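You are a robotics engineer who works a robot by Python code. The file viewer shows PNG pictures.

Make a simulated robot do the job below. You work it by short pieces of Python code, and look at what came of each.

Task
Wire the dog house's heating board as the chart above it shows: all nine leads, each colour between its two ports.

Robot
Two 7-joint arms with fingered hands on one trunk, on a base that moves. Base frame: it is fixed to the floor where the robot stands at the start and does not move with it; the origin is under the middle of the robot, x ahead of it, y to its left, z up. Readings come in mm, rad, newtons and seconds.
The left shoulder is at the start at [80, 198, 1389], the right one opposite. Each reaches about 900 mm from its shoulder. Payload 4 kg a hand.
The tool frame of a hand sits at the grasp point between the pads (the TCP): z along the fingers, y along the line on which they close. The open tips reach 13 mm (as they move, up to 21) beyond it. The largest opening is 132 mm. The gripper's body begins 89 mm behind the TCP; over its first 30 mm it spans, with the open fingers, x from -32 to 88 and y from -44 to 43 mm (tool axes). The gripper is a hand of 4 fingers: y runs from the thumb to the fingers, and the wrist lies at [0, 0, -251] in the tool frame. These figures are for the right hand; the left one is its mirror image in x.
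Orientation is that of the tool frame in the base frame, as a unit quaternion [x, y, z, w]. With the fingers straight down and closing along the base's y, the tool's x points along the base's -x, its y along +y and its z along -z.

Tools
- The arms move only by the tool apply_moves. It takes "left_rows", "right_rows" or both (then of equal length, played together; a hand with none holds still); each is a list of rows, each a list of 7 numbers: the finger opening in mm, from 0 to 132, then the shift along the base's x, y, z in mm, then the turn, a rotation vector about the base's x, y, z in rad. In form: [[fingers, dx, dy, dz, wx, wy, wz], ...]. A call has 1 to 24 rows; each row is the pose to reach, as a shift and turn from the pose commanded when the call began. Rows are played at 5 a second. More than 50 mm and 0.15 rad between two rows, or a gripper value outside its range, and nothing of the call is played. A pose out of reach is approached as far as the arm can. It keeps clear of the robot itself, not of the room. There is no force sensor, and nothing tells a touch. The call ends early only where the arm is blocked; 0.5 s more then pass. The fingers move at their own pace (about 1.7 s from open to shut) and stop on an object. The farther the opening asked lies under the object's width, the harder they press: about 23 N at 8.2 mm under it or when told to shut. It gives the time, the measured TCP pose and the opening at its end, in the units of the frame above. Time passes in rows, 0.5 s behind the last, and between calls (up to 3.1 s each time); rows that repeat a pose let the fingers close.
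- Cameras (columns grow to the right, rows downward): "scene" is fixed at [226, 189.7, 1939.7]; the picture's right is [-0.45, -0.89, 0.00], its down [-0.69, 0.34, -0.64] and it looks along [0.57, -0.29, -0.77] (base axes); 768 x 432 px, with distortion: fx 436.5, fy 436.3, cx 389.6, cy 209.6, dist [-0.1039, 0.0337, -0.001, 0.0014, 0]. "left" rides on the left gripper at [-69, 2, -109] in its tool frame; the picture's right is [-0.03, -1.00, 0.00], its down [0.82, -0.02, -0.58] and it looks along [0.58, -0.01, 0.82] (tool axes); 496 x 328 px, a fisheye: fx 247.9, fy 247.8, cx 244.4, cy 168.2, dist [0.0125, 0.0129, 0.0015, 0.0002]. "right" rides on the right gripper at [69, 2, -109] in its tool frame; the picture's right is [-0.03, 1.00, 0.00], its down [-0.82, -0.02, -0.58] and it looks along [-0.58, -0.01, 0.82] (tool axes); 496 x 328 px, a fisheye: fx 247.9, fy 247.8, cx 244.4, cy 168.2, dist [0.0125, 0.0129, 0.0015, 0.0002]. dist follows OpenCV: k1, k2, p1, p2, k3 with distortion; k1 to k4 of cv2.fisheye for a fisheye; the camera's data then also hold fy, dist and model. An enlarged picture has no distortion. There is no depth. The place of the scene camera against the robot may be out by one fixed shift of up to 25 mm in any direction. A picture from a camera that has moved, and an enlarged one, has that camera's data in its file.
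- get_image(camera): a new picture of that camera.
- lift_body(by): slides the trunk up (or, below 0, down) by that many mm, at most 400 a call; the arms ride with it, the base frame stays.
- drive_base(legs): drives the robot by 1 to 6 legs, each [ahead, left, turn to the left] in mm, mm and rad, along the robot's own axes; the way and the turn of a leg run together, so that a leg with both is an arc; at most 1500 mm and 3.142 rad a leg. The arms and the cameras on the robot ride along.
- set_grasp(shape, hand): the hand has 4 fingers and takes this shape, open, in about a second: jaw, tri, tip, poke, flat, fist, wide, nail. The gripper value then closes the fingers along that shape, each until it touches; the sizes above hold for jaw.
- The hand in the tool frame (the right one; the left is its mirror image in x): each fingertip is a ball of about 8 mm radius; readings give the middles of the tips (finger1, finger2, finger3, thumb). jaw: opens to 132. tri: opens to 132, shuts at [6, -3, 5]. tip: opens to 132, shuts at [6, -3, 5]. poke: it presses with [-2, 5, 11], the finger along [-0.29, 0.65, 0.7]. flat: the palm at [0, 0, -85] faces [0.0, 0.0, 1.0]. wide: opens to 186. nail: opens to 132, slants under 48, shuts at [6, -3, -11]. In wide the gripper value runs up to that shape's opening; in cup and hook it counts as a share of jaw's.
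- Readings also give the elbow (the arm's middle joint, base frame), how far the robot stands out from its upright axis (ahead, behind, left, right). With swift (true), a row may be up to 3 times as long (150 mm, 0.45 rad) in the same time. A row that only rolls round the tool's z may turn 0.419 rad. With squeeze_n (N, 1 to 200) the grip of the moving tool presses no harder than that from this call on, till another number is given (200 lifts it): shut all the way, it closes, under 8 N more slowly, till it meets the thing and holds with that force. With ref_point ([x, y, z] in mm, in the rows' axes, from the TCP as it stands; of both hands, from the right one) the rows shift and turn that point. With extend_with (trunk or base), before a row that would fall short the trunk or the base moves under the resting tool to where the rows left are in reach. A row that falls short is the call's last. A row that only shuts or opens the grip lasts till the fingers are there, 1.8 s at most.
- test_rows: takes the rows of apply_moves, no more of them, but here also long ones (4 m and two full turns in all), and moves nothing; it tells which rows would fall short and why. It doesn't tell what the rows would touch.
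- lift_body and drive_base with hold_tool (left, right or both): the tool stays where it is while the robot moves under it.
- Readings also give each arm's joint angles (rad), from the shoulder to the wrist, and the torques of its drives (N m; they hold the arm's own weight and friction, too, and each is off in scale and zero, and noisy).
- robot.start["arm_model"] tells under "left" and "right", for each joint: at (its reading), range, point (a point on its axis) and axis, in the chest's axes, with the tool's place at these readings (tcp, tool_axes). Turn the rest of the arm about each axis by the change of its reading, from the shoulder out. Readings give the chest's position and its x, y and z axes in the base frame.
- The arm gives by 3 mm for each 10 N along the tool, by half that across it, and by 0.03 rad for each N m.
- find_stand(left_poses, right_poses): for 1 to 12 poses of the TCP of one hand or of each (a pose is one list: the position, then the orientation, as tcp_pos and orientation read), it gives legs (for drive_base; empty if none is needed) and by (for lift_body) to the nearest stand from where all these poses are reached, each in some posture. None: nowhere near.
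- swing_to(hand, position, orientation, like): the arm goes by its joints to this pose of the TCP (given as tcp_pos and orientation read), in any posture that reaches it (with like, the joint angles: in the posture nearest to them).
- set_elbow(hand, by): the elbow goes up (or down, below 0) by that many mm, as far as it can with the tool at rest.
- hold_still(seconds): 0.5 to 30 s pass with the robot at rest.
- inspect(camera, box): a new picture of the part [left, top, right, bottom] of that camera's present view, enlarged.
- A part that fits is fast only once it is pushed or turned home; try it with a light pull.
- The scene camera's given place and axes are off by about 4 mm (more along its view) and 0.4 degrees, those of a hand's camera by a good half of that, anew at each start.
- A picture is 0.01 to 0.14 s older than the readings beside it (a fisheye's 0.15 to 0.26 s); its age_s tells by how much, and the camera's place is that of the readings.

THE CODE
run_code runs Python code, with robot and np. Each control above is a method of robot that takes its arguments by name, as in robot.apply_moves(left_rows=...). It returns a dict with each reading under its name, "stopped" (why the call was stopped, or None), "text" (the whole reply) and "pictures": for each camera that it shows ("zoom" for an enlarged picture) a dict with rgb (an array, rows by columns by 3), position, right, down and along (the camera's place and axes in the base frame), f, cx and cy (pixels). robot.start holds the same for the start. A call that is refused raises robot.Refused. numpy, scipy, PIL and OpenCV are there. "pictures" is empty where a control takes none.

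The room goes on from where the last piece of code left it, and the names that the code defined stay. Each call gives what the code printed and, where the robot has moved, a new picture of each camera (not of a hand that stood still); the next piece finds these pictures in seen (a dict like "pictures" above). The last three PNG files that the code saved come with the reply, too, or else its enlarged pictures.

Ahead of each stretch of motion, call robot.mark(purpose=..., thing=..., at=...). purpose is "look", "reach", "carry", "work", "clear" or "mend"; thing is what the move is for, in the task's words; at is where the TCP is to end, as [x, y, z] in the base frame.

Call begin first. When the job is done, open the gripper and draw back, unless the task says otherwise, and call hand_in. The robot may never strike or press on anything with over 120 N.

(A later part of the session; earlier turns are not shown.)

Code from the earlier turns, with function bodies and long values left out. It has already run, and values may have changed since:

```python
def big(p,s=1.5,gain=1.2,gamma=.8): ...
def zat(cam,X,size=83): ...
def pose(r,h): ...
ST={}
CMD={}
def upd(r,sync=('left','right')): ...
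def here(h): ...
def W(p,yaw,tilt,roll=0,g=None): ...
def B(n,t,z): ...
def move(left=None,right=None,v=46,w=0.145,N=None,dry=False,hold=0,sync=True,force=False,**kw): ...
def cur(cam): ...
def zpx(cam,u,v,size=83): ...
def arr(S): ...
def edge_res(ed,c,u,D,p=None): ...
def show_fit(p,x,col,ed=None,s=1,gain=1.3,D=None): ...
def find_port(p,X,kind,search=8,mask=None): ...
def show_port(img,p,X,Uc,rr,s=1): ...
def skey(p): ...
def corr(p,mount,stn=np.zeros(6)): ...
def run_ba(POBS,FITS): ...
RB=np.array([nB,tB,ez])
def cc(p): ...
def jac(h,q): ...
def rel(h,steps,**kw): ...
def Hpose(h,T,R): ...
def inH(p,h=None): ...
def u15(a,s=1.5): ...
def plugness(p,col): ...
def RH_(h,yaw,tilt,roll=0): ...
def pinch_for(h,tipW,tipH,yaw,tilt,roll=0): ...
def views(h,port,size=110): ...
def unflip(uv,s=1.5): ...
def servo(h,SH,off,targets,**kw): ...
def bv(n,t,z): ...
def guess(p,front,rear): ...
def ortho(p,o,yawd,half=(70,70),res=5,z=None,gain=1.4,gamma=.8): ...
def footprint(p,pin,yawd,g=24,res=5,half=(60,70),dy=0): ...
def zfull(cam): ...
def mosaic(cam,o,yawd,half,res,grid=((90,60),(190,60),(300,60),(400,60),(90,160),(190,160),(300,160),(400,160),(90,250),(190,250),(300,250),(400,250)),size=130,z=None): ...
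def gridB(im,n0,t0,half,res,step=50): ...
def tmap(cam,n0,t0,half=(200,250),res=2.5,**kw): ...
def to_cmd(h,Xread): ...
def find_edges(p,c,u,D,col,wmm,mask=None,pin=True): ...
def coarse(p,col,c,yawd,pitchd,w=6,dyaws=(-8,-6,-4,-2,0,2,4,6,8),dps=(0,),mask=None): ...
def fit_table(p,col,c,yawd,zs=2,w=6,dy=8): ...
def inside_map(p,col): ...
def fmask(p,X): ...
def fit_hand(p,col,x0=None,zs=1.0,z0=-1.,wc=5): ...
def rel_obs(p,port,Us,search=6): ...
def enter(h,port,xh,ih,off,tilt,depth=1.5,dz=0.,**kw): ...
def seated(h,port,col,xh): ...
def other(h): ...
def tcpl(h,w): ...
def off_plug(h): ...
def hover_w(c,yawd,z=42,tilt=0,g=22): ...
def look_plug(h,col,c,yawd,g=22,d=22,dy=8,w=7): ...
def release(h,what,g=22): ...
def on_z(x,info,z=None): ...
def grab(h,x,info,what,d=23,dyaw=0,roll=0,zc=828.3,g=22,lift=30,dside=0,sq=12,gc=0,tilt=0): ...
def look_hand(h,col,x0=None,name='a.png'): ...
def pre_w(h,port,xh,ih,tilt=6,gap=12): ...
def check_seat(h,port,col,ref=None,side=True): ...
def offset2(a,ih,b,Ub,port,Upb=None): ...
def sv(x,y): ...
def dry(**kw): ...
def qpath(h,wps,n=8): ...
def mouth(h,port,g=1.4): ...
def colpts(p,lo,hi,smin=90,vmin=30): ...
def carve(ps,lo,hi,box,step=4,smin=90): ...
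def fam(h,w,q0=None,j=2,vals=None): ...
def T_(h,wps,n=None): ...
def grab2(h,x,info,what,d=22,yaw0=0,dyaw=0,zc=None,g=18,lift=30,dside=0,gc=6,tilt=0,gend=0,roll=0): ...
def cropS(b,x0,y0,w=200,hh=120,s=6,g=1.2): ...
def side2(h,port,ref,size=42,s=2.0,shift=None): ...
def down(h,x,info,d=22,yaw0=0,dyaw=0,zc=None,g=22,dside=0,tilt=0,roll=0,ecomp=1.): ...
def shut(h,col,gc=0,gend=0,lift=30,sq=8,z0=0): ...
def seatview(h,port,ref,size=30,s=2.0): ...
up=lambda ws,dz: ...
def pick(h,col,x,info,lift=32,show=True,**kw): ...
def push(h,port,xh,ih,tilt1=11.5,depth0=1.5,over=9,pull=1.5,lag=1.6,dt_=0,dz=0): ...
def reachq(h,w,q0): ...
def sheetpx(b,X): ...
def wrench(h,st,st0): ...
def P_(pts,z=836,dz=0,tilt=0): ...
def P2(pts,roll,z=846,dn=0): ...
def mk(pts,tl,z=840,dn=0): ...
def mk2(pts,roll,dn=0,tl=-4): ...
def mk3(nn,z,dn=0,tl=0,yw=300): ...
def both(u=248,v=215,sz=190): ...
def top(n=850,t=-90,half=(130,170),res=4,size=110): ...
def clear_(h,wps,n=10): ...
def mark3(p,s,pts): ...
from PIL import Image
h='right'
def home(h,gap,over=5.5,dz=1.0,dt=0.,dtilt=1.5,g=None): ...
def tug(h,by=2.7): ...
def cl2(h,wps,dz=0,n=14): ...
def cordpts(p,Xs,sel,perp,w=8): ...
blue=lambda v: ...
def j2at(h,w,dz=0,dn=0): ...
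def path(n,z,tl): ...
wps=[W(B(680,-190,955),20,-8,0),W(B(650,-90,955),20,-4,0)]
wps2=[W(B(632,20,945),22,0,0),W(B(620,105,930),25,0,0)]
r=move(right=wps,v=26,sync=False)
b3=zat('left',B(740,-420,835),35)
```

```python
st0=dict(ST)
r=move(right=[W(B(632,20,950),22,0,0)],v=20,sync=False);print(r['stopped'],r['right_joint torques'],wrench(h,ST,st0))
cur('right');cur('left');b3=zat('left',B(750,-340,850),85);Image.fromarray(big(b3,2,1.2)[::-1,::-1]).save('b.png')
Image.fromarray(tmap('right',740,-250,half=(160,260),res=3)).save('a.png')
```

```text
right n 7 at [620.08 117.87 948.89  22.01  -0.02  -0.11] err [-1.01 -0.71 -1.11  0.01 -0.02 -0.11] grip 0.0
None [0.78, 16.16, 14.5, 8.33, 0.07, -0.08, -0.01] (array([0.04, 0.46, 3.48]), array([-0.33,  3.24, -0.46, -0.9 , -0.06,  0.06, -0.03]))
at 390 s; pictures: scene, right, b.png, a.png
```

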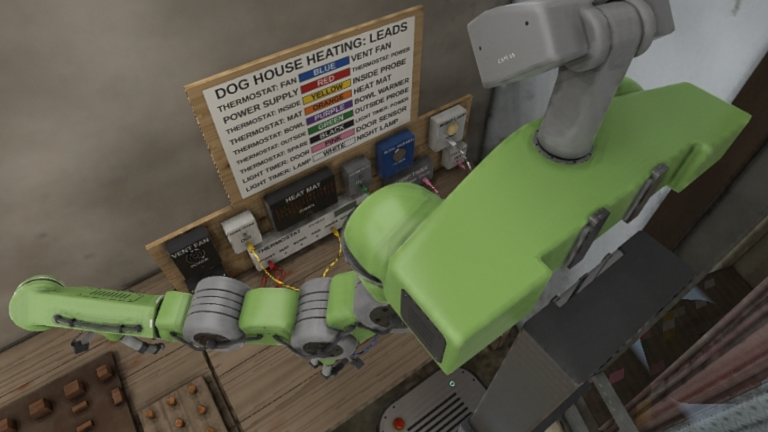

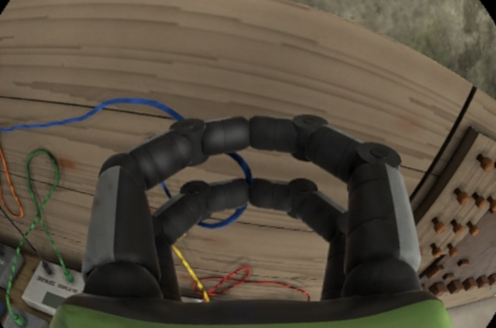

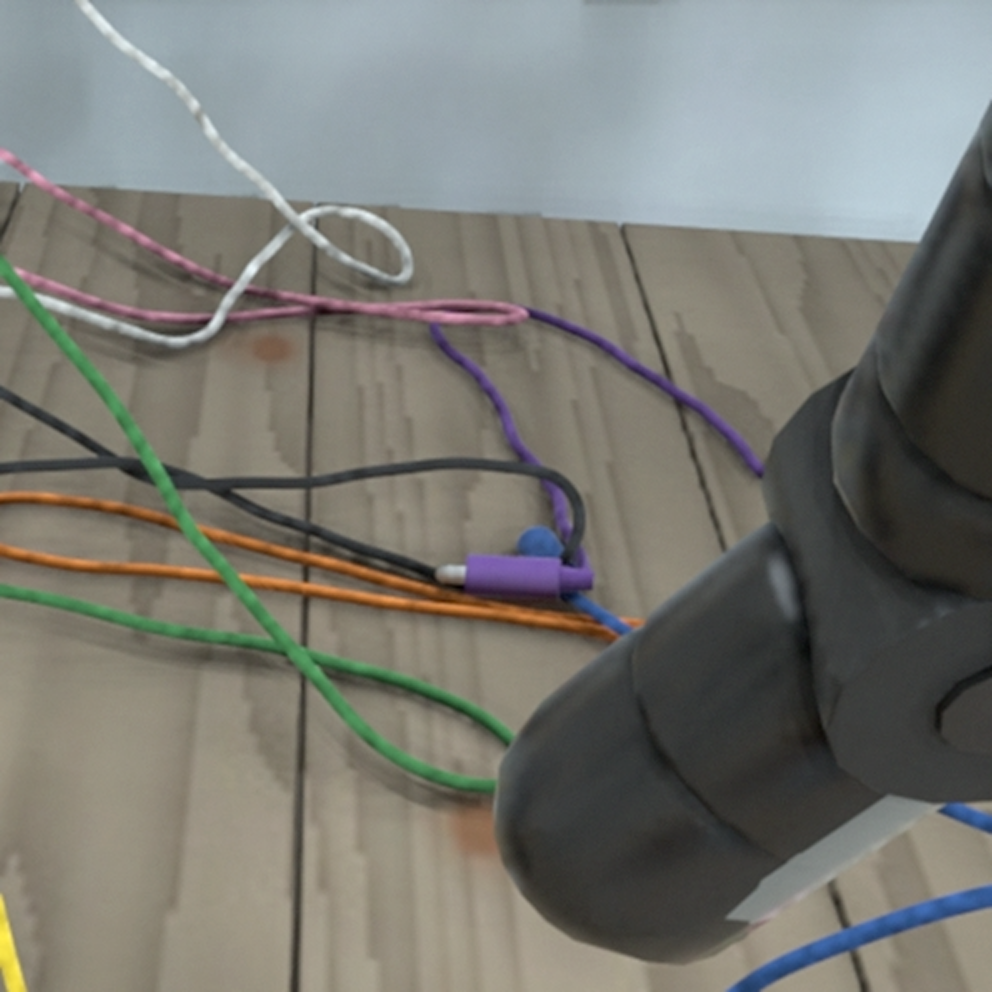

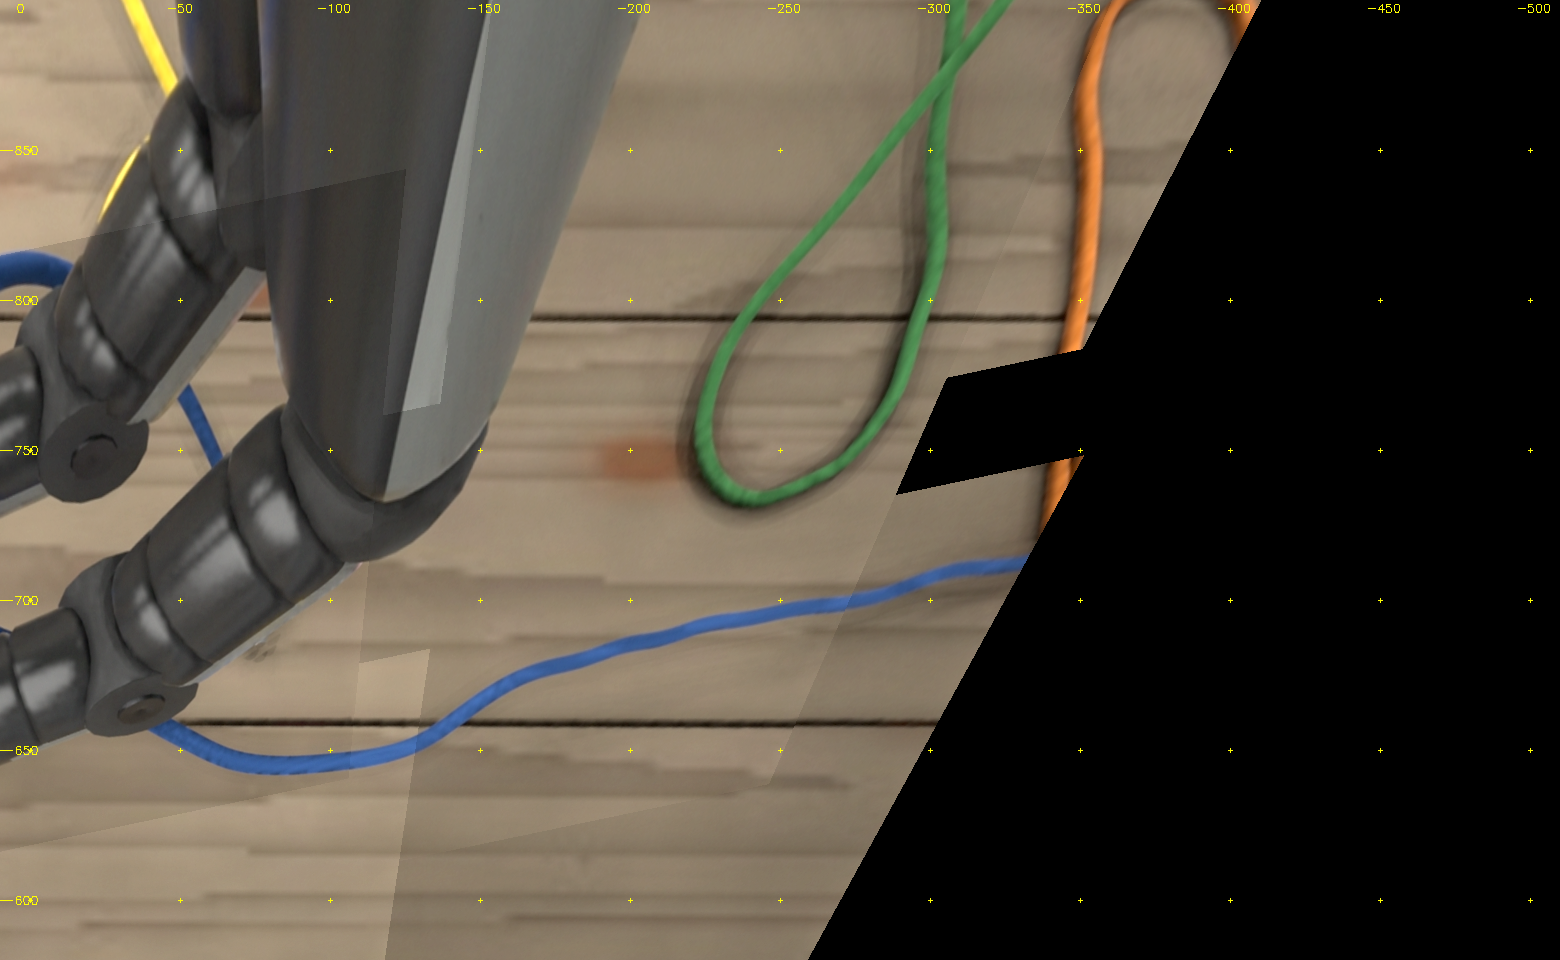

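```python
st0=dict(ST)
r=move(right=[W(B(615,108,935),25,0,0)],v=16,sync=False);print(r['stopped'],r['right_joint torques'],wrench(h,ST,st0))
cur('right');cur('left');b3=zat('left',B(750,-340,850),70);Image.fromarray(big(b3,2,1.2)[::-1,::-1]).save('b.png')
Image.fromarray(big({'rgb':robot.get_image(camera='right')['pictures']['right']['rgb']},3,1.2)).save('a.png')
```

```text
right n 7 at [588.34 202.5  934.16  24.96  -0.11   0.02] err [-2.2  -0.34 -0.84 -0.04 -0.11  0.02] grip 0.0
None [0.98, 20.93, 14.38, 7.74, 0.07, -0.17, 0.03] (array([0.1 , 0.36, 1.22]), array([ 0.2 ,  3.89, -0.82, -1.08,  0.02, -0.01,  0.05]))
at 394 s; pictures: scene, right, b.png, a.png
```

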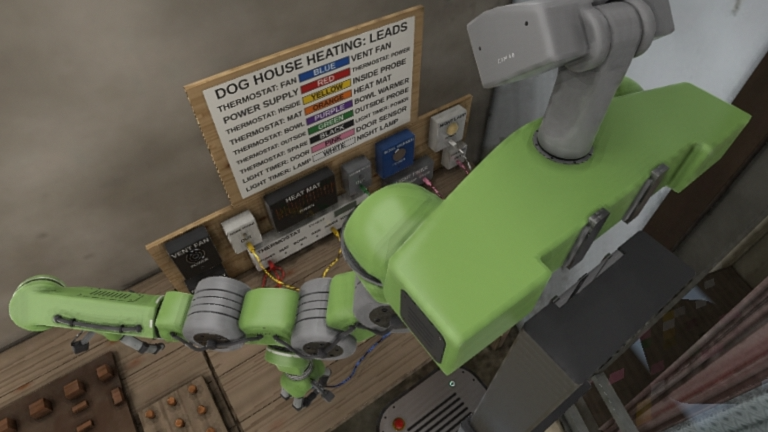

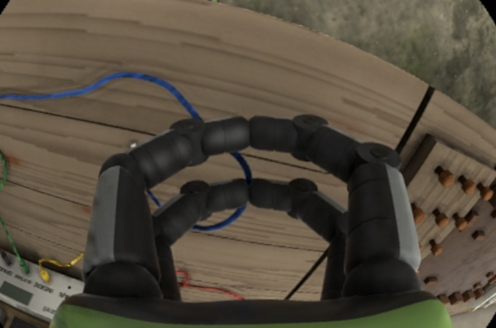

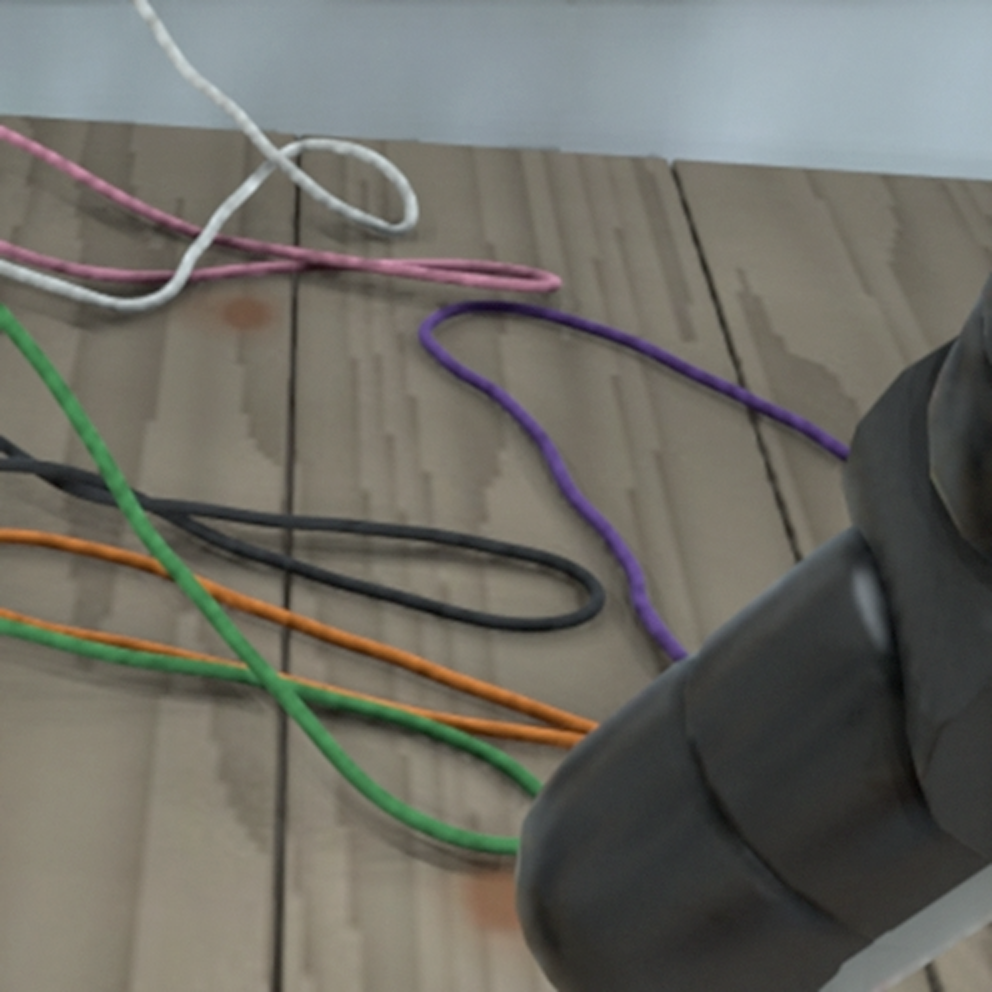

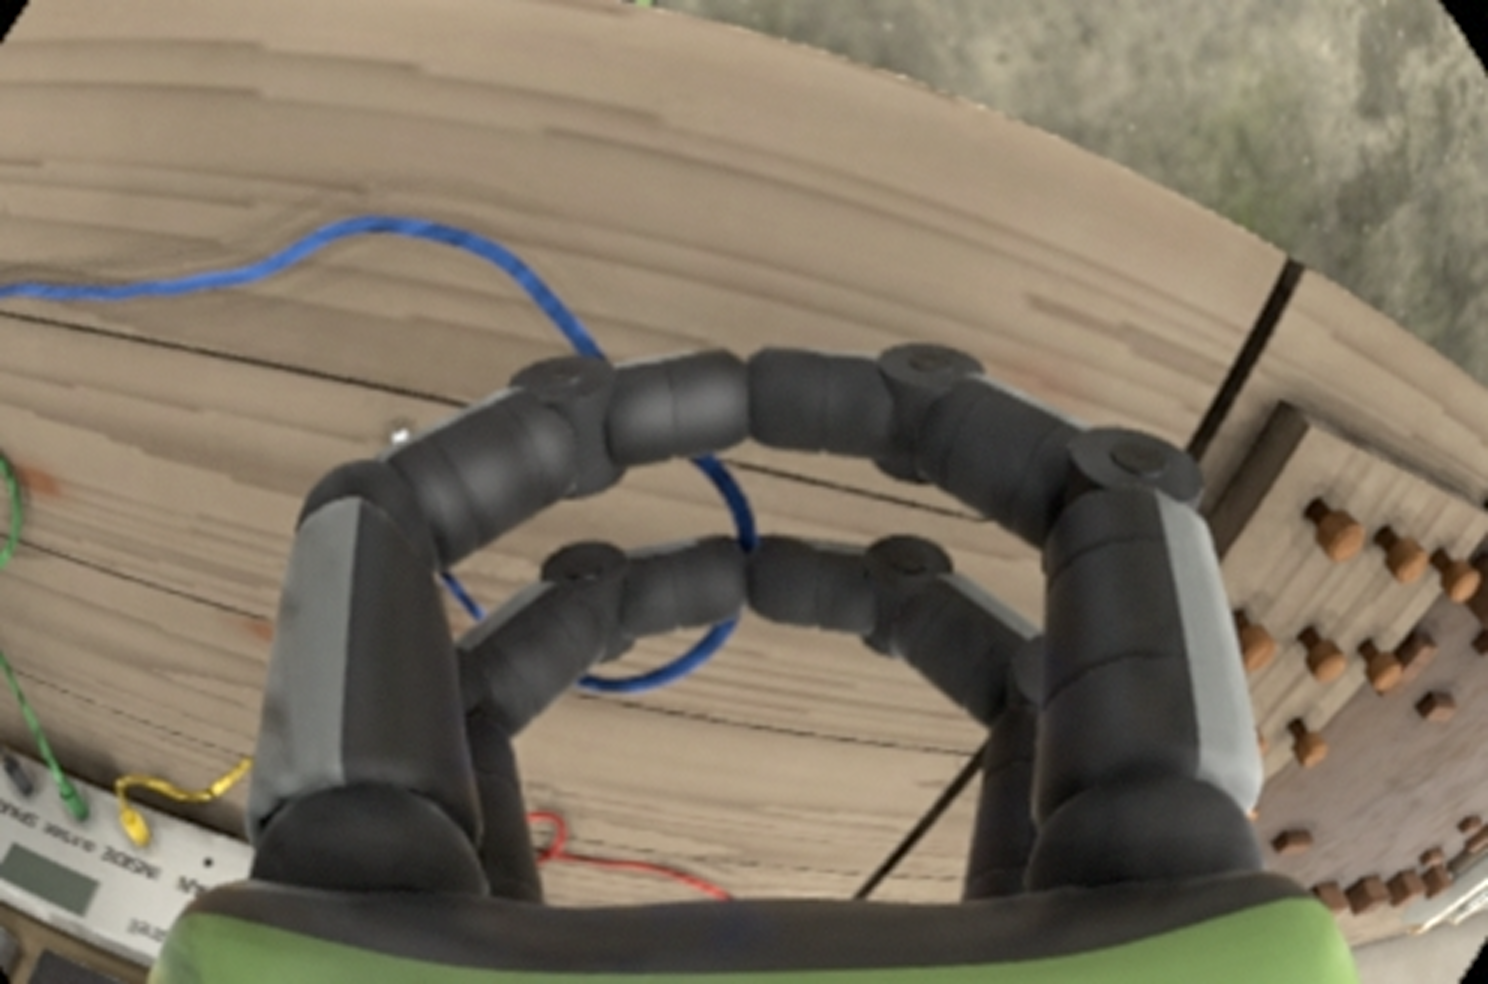

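```python
wl=[W(B(805,270,1075),267,22,0)]
print(T_('left',wl),T_('left',up(wl,-20)))
robot.mark(purpose='reach',thing='first blue plug',at=tcpl('left',W(B(715,5,828),250,0)[0]))
r=move(left=wl,v=40,sync=False);print(r['stopped'])
cur('left');b3=zat('left',B(690,-310,830),60);Image.fromarray(big(b3,2,1.2)[::-1,::-1]).save('b.png')
Image.fromarray(tmap('left',700,-150,half=(170,330),res=2.6)).save('a.png')
```

```text
every row is in reach every row is in reach
left n 4 at [ 751.75  392.5  1076.11  266.94   21.84   -0.07] err [-1.13 -0.06  1.11 -0.06 -0.16 -0.07] grip 80.2
None
at 404 s; pictures: scene, left, b.png, a.png
```

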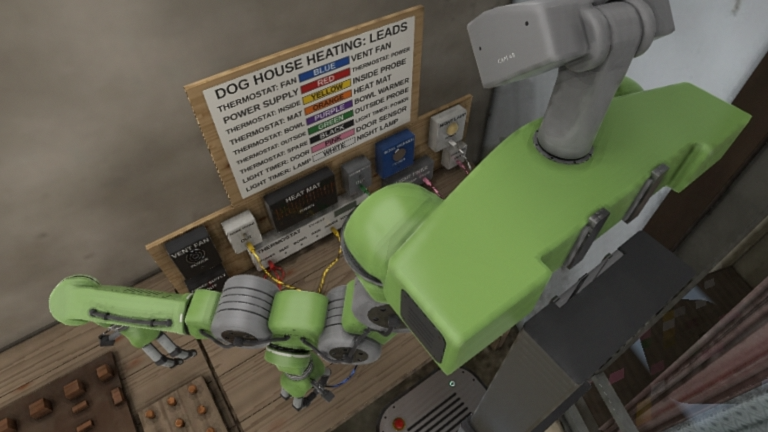

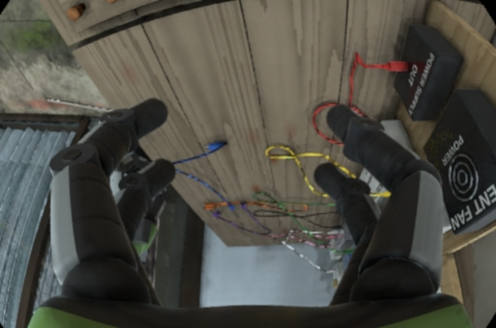

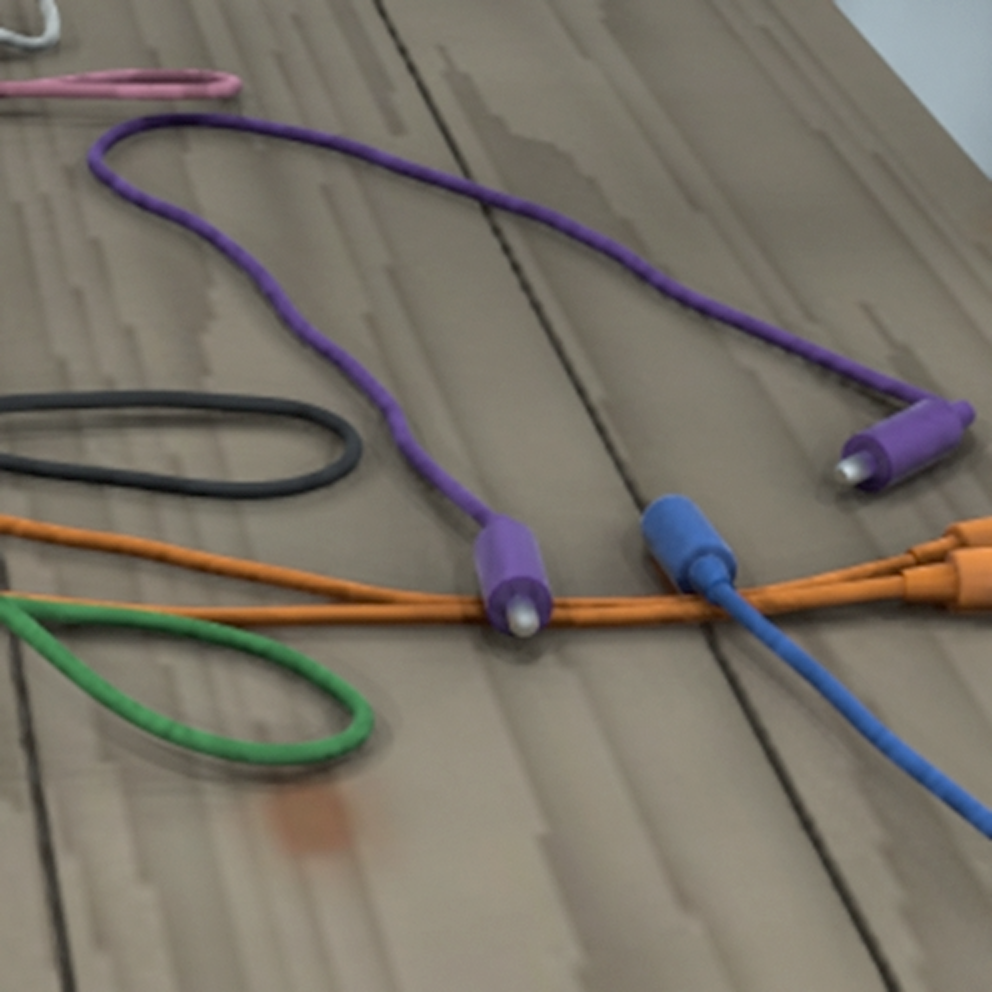

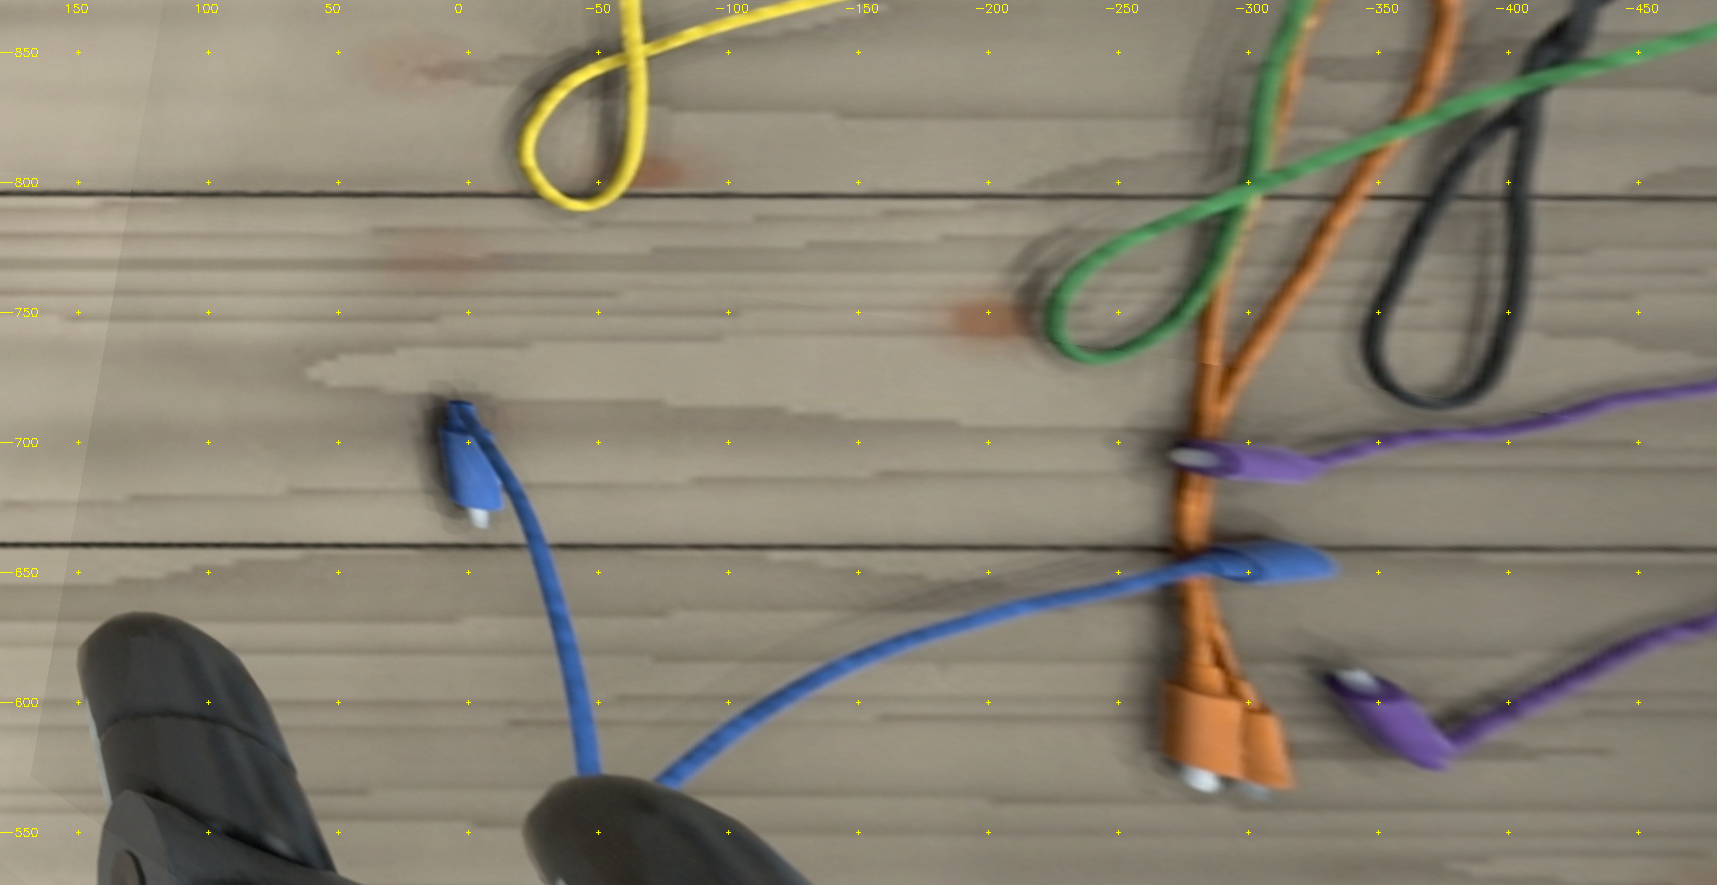

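```python
wps=[W(B(612,190,965),25,0,24)]
print(T_(h,wps),T_(h,up(wps,20)));cl2(h,wps,0,3)
robot.mark(purpose='carry',thing='blue lead, to the clear part of the table',at=tcpl(h,wps[-1][0]))
r=move(right=wps,v=22,sync=False);print(r['stopped'],r['right_joint torques'])
cur('left');b3=zat('left',B(690,-290,830),60);Image.fromarray(big(b3,2,1.2)[::-1,::-1]).save('b.png')
Image.fromarray(tmap('left',700,-100,half=(170,330),res=2.6)).save('a.png')
```

```text
right hand would fall short: row 4, 5 (row 4: joint 5 at its end (1 is at the shoulder); short by 4.0 mm and 0.017 rad; another posture of the arm reaches the last pose; with extend_with the robot looks for a place from which the rows are in reach) right hand would fall short: row 2, 3, 4 (row 2: the arm would meet the other arm; short by 35.0 mm and 0.0 rad; no clear posture reaches the last pose from here; it does with the base -141.0 mm ahead and 141.0 to the left; it does with the tool turned by [0.4
[614. 135. 945.] d611 j2 0.69 j3 0.11 j4 0.80 j5 2.66 j6 1.78 j7 2.07 e0 el[ 532. -199. 1212.]
[613. 163. 955.] d607 j2 0.68 j3 0.10 j4 0.84 j5 2.79 j6 1.65 j7 2.10 e0 el[ 536. -202. 1209.]
[612. 190. 965.] d603 j2 0.81 j3 -0.21 j4 1.06 j5 2.84 j6 1.56 j7 2.15 e11 el[ 532. -205. 1199.]
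right hand would fall short: row 5, 6 (row 5: joint 5 at its end (1 is at the shoulder); short by 6.0 mm and 0.035 rad; another posture of the arm reaches the last pose; with extend_with the robot looks for a place from which the rows are in reach)
right fingertips at the last pose, as now bent (base frame): [[539.0, 273.0, 966.0], [572.0, 288.0, 966.0], [577.0, 277.0, 960.0], [543.0, 263.0, 962.0]]
Traceback (most recent call last):
  File "code226", line 4, in <module>
    r=move(right=wps,v=22,sync=False);print(r['stopped'],r['right_joint torques'])
  File "code25", line 15, in move
    if not t['text'].startswith('every row is in reach') and not force: print(t['text']);raise Exception('test failed')
                                                                                         ^^^^^^^^^^^^^^^^^^^^^^^^^^^^^^
Exception: test failed
at 406 s; pictures: scene
```

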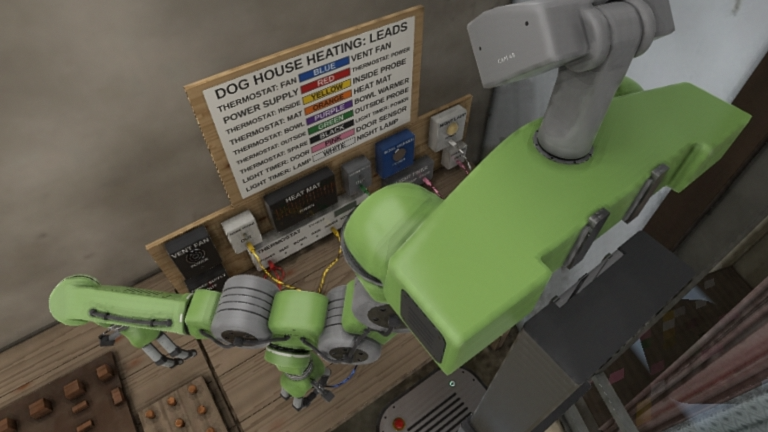

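```python
for n,t,z,tl,ro in [(605,175,935,0,16),(600,175,925,0,18),(590,175,925,0,15),(590,185,935,5,17),(600,180,930,-8,18),(600,180,930,8,18),(580,180,920,0,16)]:
    p=[W(B(n,t,z),25,tl,ro)];print(n,t,z,tl,ro,'|',T_(h,p)[:110],'|',T_(h,up(p,15))[:110])
```

```text
605 175 935 0 16 | every row is in reach | right hand would fall short: row 2, 3 (row 2: the arm would meet the other arm; short by 42.0 mm and 0.0 rad; 
600 175 925 0 18 | every row is in reach | right hand would fall short: row 2, 3 (row 2: the arm would meet the other arm; short by 40.0 mm and 0.0 rad; 
590 175 925 0 15 | every row is in reach | right hand would fall short: row 2, 3 (row 2: the arm would meet the other arm; short by 42.0 mm and 0.0 rad; 
590 185 935 5 17 | every row is in reach | right hand would fall short: row 2, 3, 4 (row 2: the arm would meet the other arm; short by 23.0 mm and 0.017 
600 180 930 -8 18 | right hand would fall short: row 3, 4 (row 3: joint 5 at its end (1 is at the shoulder); short by 13.0 mm and  | right hand would fall short: row 2, 3 (row 2: the arm would meet the other arm; short by 47.0 mm and 0.087 rad
600 180 930 8 18 | every row is in reach | right hand would fall short: row 2, 3 (row 2: the arm would meet the other arm; short by 41.0 mm and 0.07 rad;
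580 180 920 0 16 | every row is in reach | right hand would fall short: row 2, 3, 4 (row 2: the arm would meet the other arm; short by 23.0 mm and 0.0 ra
at 409 s; pictures: scene
```

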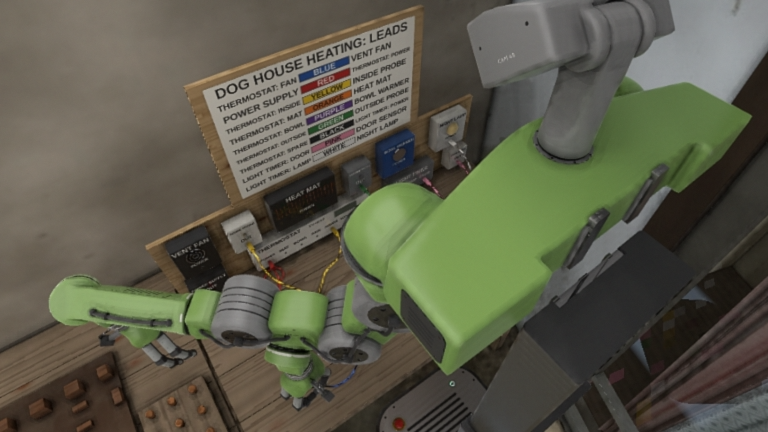

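```python
wps=[W(B(608,128,920),25,1,7),W(B(598,176,916),25,3,17)]
print(T_(h,wps),'|',T_(h,up(wps,12)));cl2(h,wps,0,3)
robot.mark(purpose='carry',thing='blue lead, to the clear part of the table',at=tcpl(h,wps[-1][0]))
r=move(right=wps,v=22,sync=False);print(r['stopped'],r['right_joint torques'])
cur('left');b3=zat('left',B(690,-290,830),60);Image.fromarray(big(b3,2,1.2)[::-1,::-1]).save('b.png')
Image.fromarray(tmap('left',700,-100,half=(170,330),res=2.6)).save('a.png')
```

```text
every row is in reach | right hand would fall short: row 2, 3 (row 2: the arm would meet the other arm; short by 36.0 mm and 0.035 rad; no clear posture reaches the last pose from here; it does with the base 0.0 mm ahead and 100.0 to the left; it does with the tool turned by [0.471, 
[609. 124. 921.] d615 j2 0.68 j3 0.08 j4 0.77 j5 2.65 j6 1.73 j7 2.10 e0 el[ 527. -201. 1207.]
[603. 146. 917.] d617 j2 0.69 j3 0.05 j4 0.78 j5 2.74 j6 1.58 j7 2.17 e0 el[ 526. -202. 1205.]
[598. 176. 916.] d626 j2 0.78 j3 -0.05 j4 0.75 j5 2.84 j6 1.40 j7 2.24 e0 el[ 525. -193. 1211.]
right n 5 at [563.06 266.23 916.36  25.07   2.87  17.04] err [-0.06 -1.12  0.36  0.07 -0.13  0.04] grip 0.0
None [0.85, 21.2, 14.54, 8.4, 0.19, -0.33, 0.0]
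at 420 s; pictures: scene, right, b.png, a.png
```

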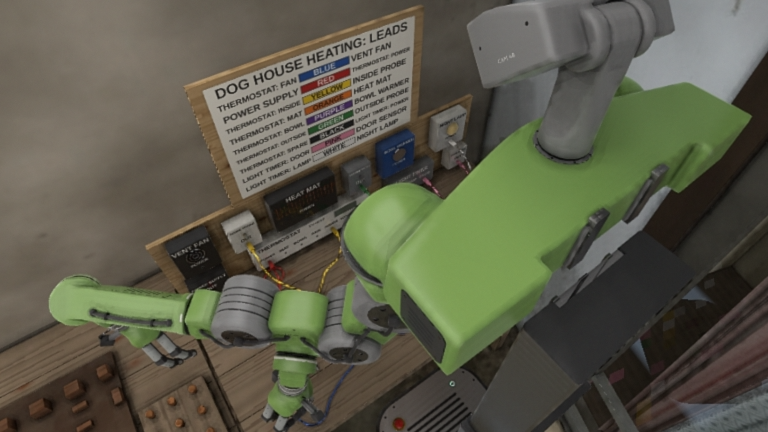

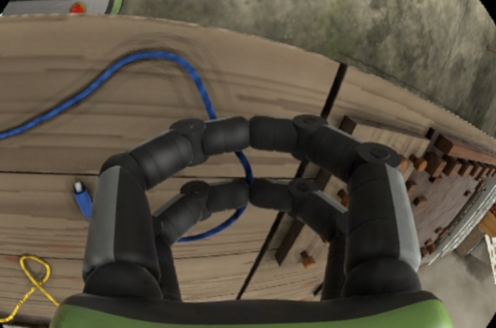

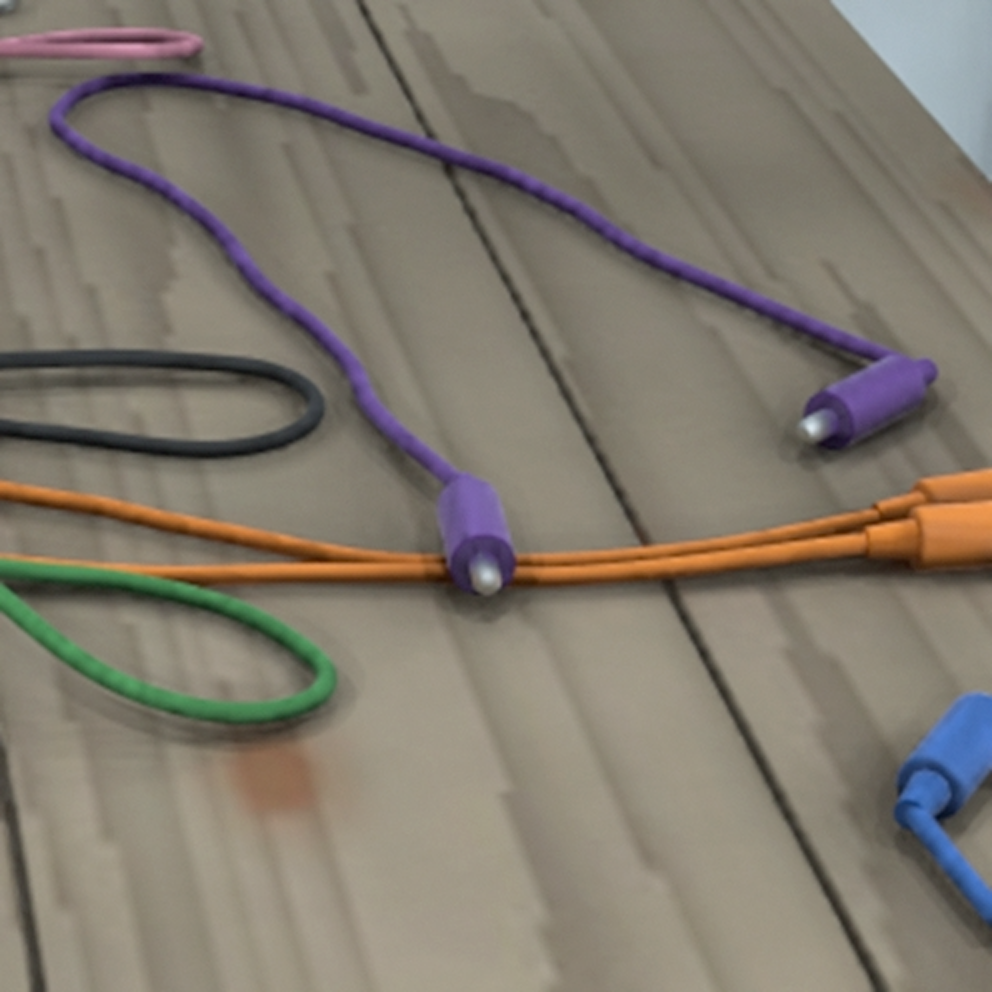

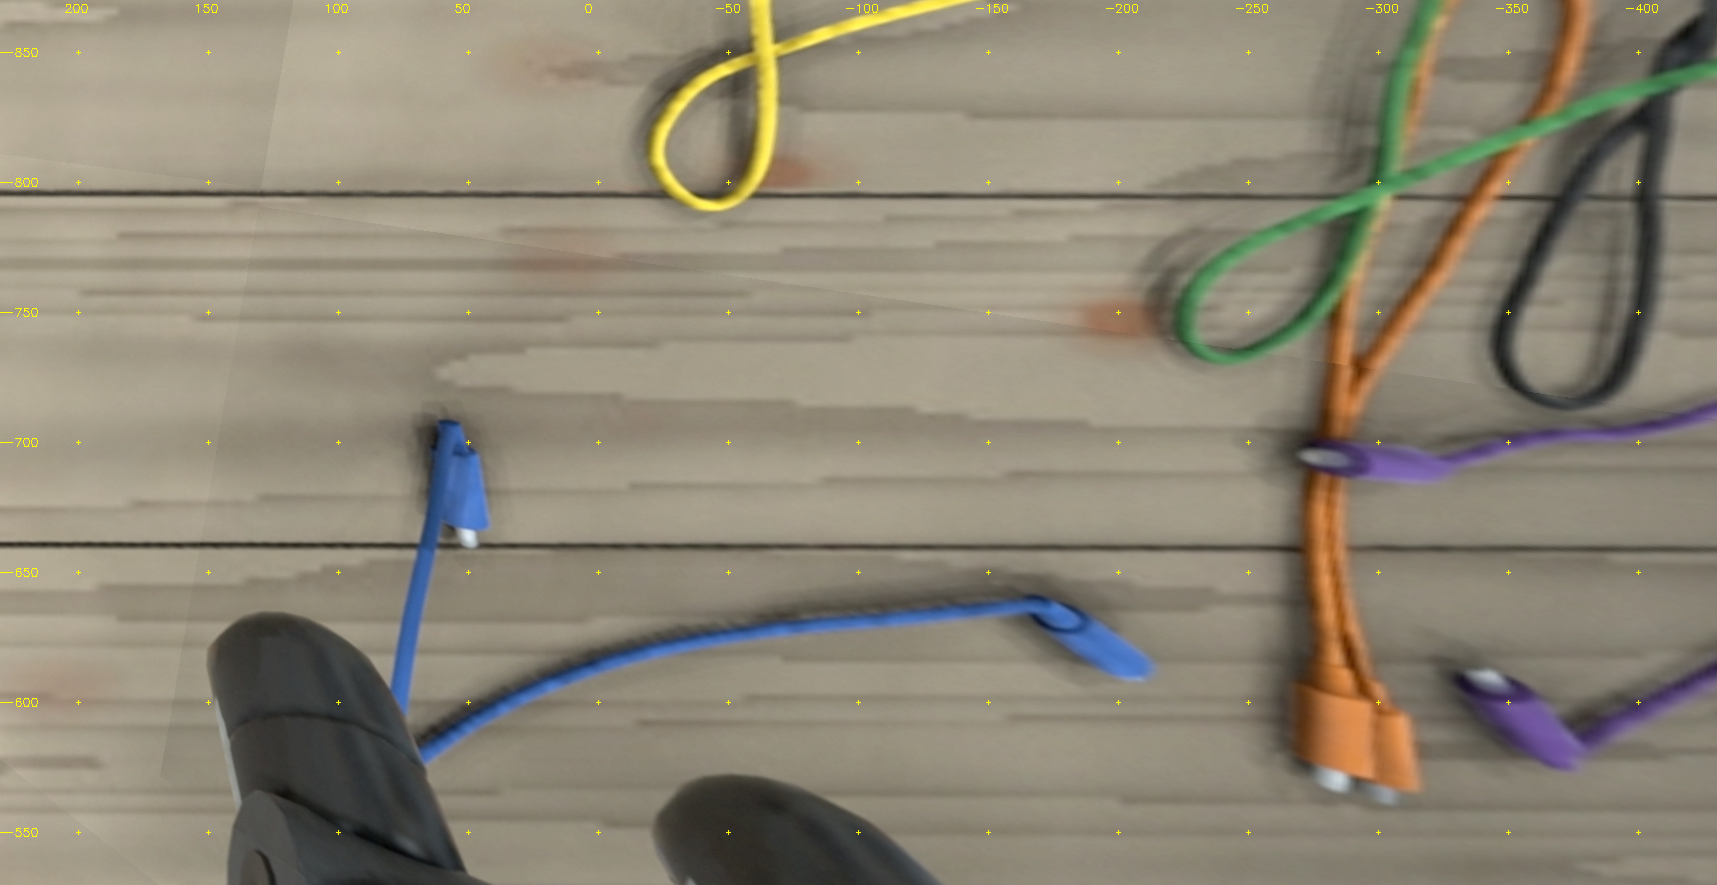

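```python
wps=[W(B(625,160,910),38,2,13),W(B(655,140,908),55,0,9)]
wl=[W(B(850,305,1075),288,24,0)]
dry(right=wps,left=wl)
r=move(right=wps,left=wl,v=30,sync=False);print(r['stopped'])
r=robot.lift_body(by=-66);print(r['stopped']);upd(r,('left','right'))
for k in('left','right'): CMD[k]=pose(r,k)
print(RB@here('left')[:3],RB@here('right')[:3],here('right')[3:],ST['chest position'])
cur('left');Image.fromarray(tmap('left',700,0,half=(170,260),res=2.8)).save('a.png')
cur('scene');top(680,80,half=(150,220),res=3,size=130)
```

```text
6 right hand would fall short: row 6 (row 6: joint 5 at its end (1 is at the shoulder); short by 5.0 mm and 0.035 rad; another posture of the arm reaches the last pose; with extend_with the robot looks for a place from which the rows are in reach)
right hand would fall short: row 6 (row 6: joint 5 at its end (1 is at the shoulder); short by 5.0 mm and 0.035 rad; another posture of the arm reaches the last pose; with extend_with the robot looks for a place from which the rows are in reach)
left fingertips at the last pose, as now bent (base frame): [[737.0, 443.0, 1047.0], [747.0, 412.0, 1061.0], [838.0, 441.0, 1061.0], [828.0, 472.0, 1047.0]]
right fingertips at the last pose, as now bent (base frame): [[599.0, 214.0, 907.0], [619.0, 243.0, 907.0], [629.0, 236.0, 905.0], [608.0, 207.0, 906.0]]
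Traceback (most recent call last):
  File "code229", line 4, in <module>
    r=move(right=wps,left=wl,v=30,sync=False);print(r['stopped'])
  File "code25", line 15, in move
    if not t['text'].startswith('every row is in reach') and not force: print(t['text']);raise Exception('test failed')
                                                                                         ^^^^^^^^^^^^^^^^^^^^^^^^^^^^^^
Exception: test failed
at 422 s; pictures: scene
```

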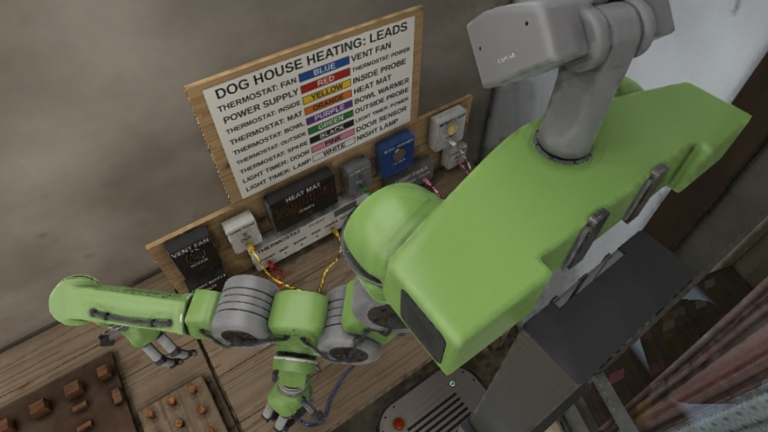

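```python
wps=[W(B(622,155,911),38,6,12),W(B(650,132,908),55,9,6)]
dry(right=wps,left=wl)
r=move(right=wps,left=wl,v=30,sync=False);print(r['stopped'])
r=robot.lift_body(by=-66);print(r['stopped']);upd(r,('left','right'))
for k in('left','right'): CMD[k]=pose(r,k)
print(RB@here('left')[:3],RB@here('right')[:3],here('right')[3:],ST['chest position'])
cur('left');Image.fromarray(tmap('left',700,0,half=(170,260),res=2.8)).save('a.png')
cur('scene');top(680,80,half=(150,220),res=3,size=130)
```

```text
6 every row is in reach
left n 6 at [ 790.59  431.9  1075.4   287.89   23.65    0.08] err [-1.26 -2.27  0.4  -0.11 -0.35  0.08] grip 80.2
right n 6 at [620.31 231.04 907.97  54.82   8.87   5.88] err [-1.05 -0.98 -0.03 -0.18 -0.13 -0.12] grip 0.0
None
None
[ 848.98  304.1  1010.61] [649.01 130.35 843.05] [54.83  8.82  6.04] [427.5, -180.3, 1365.2]
at 429 s; pictures: scene, right, left, a.png, b.png
```

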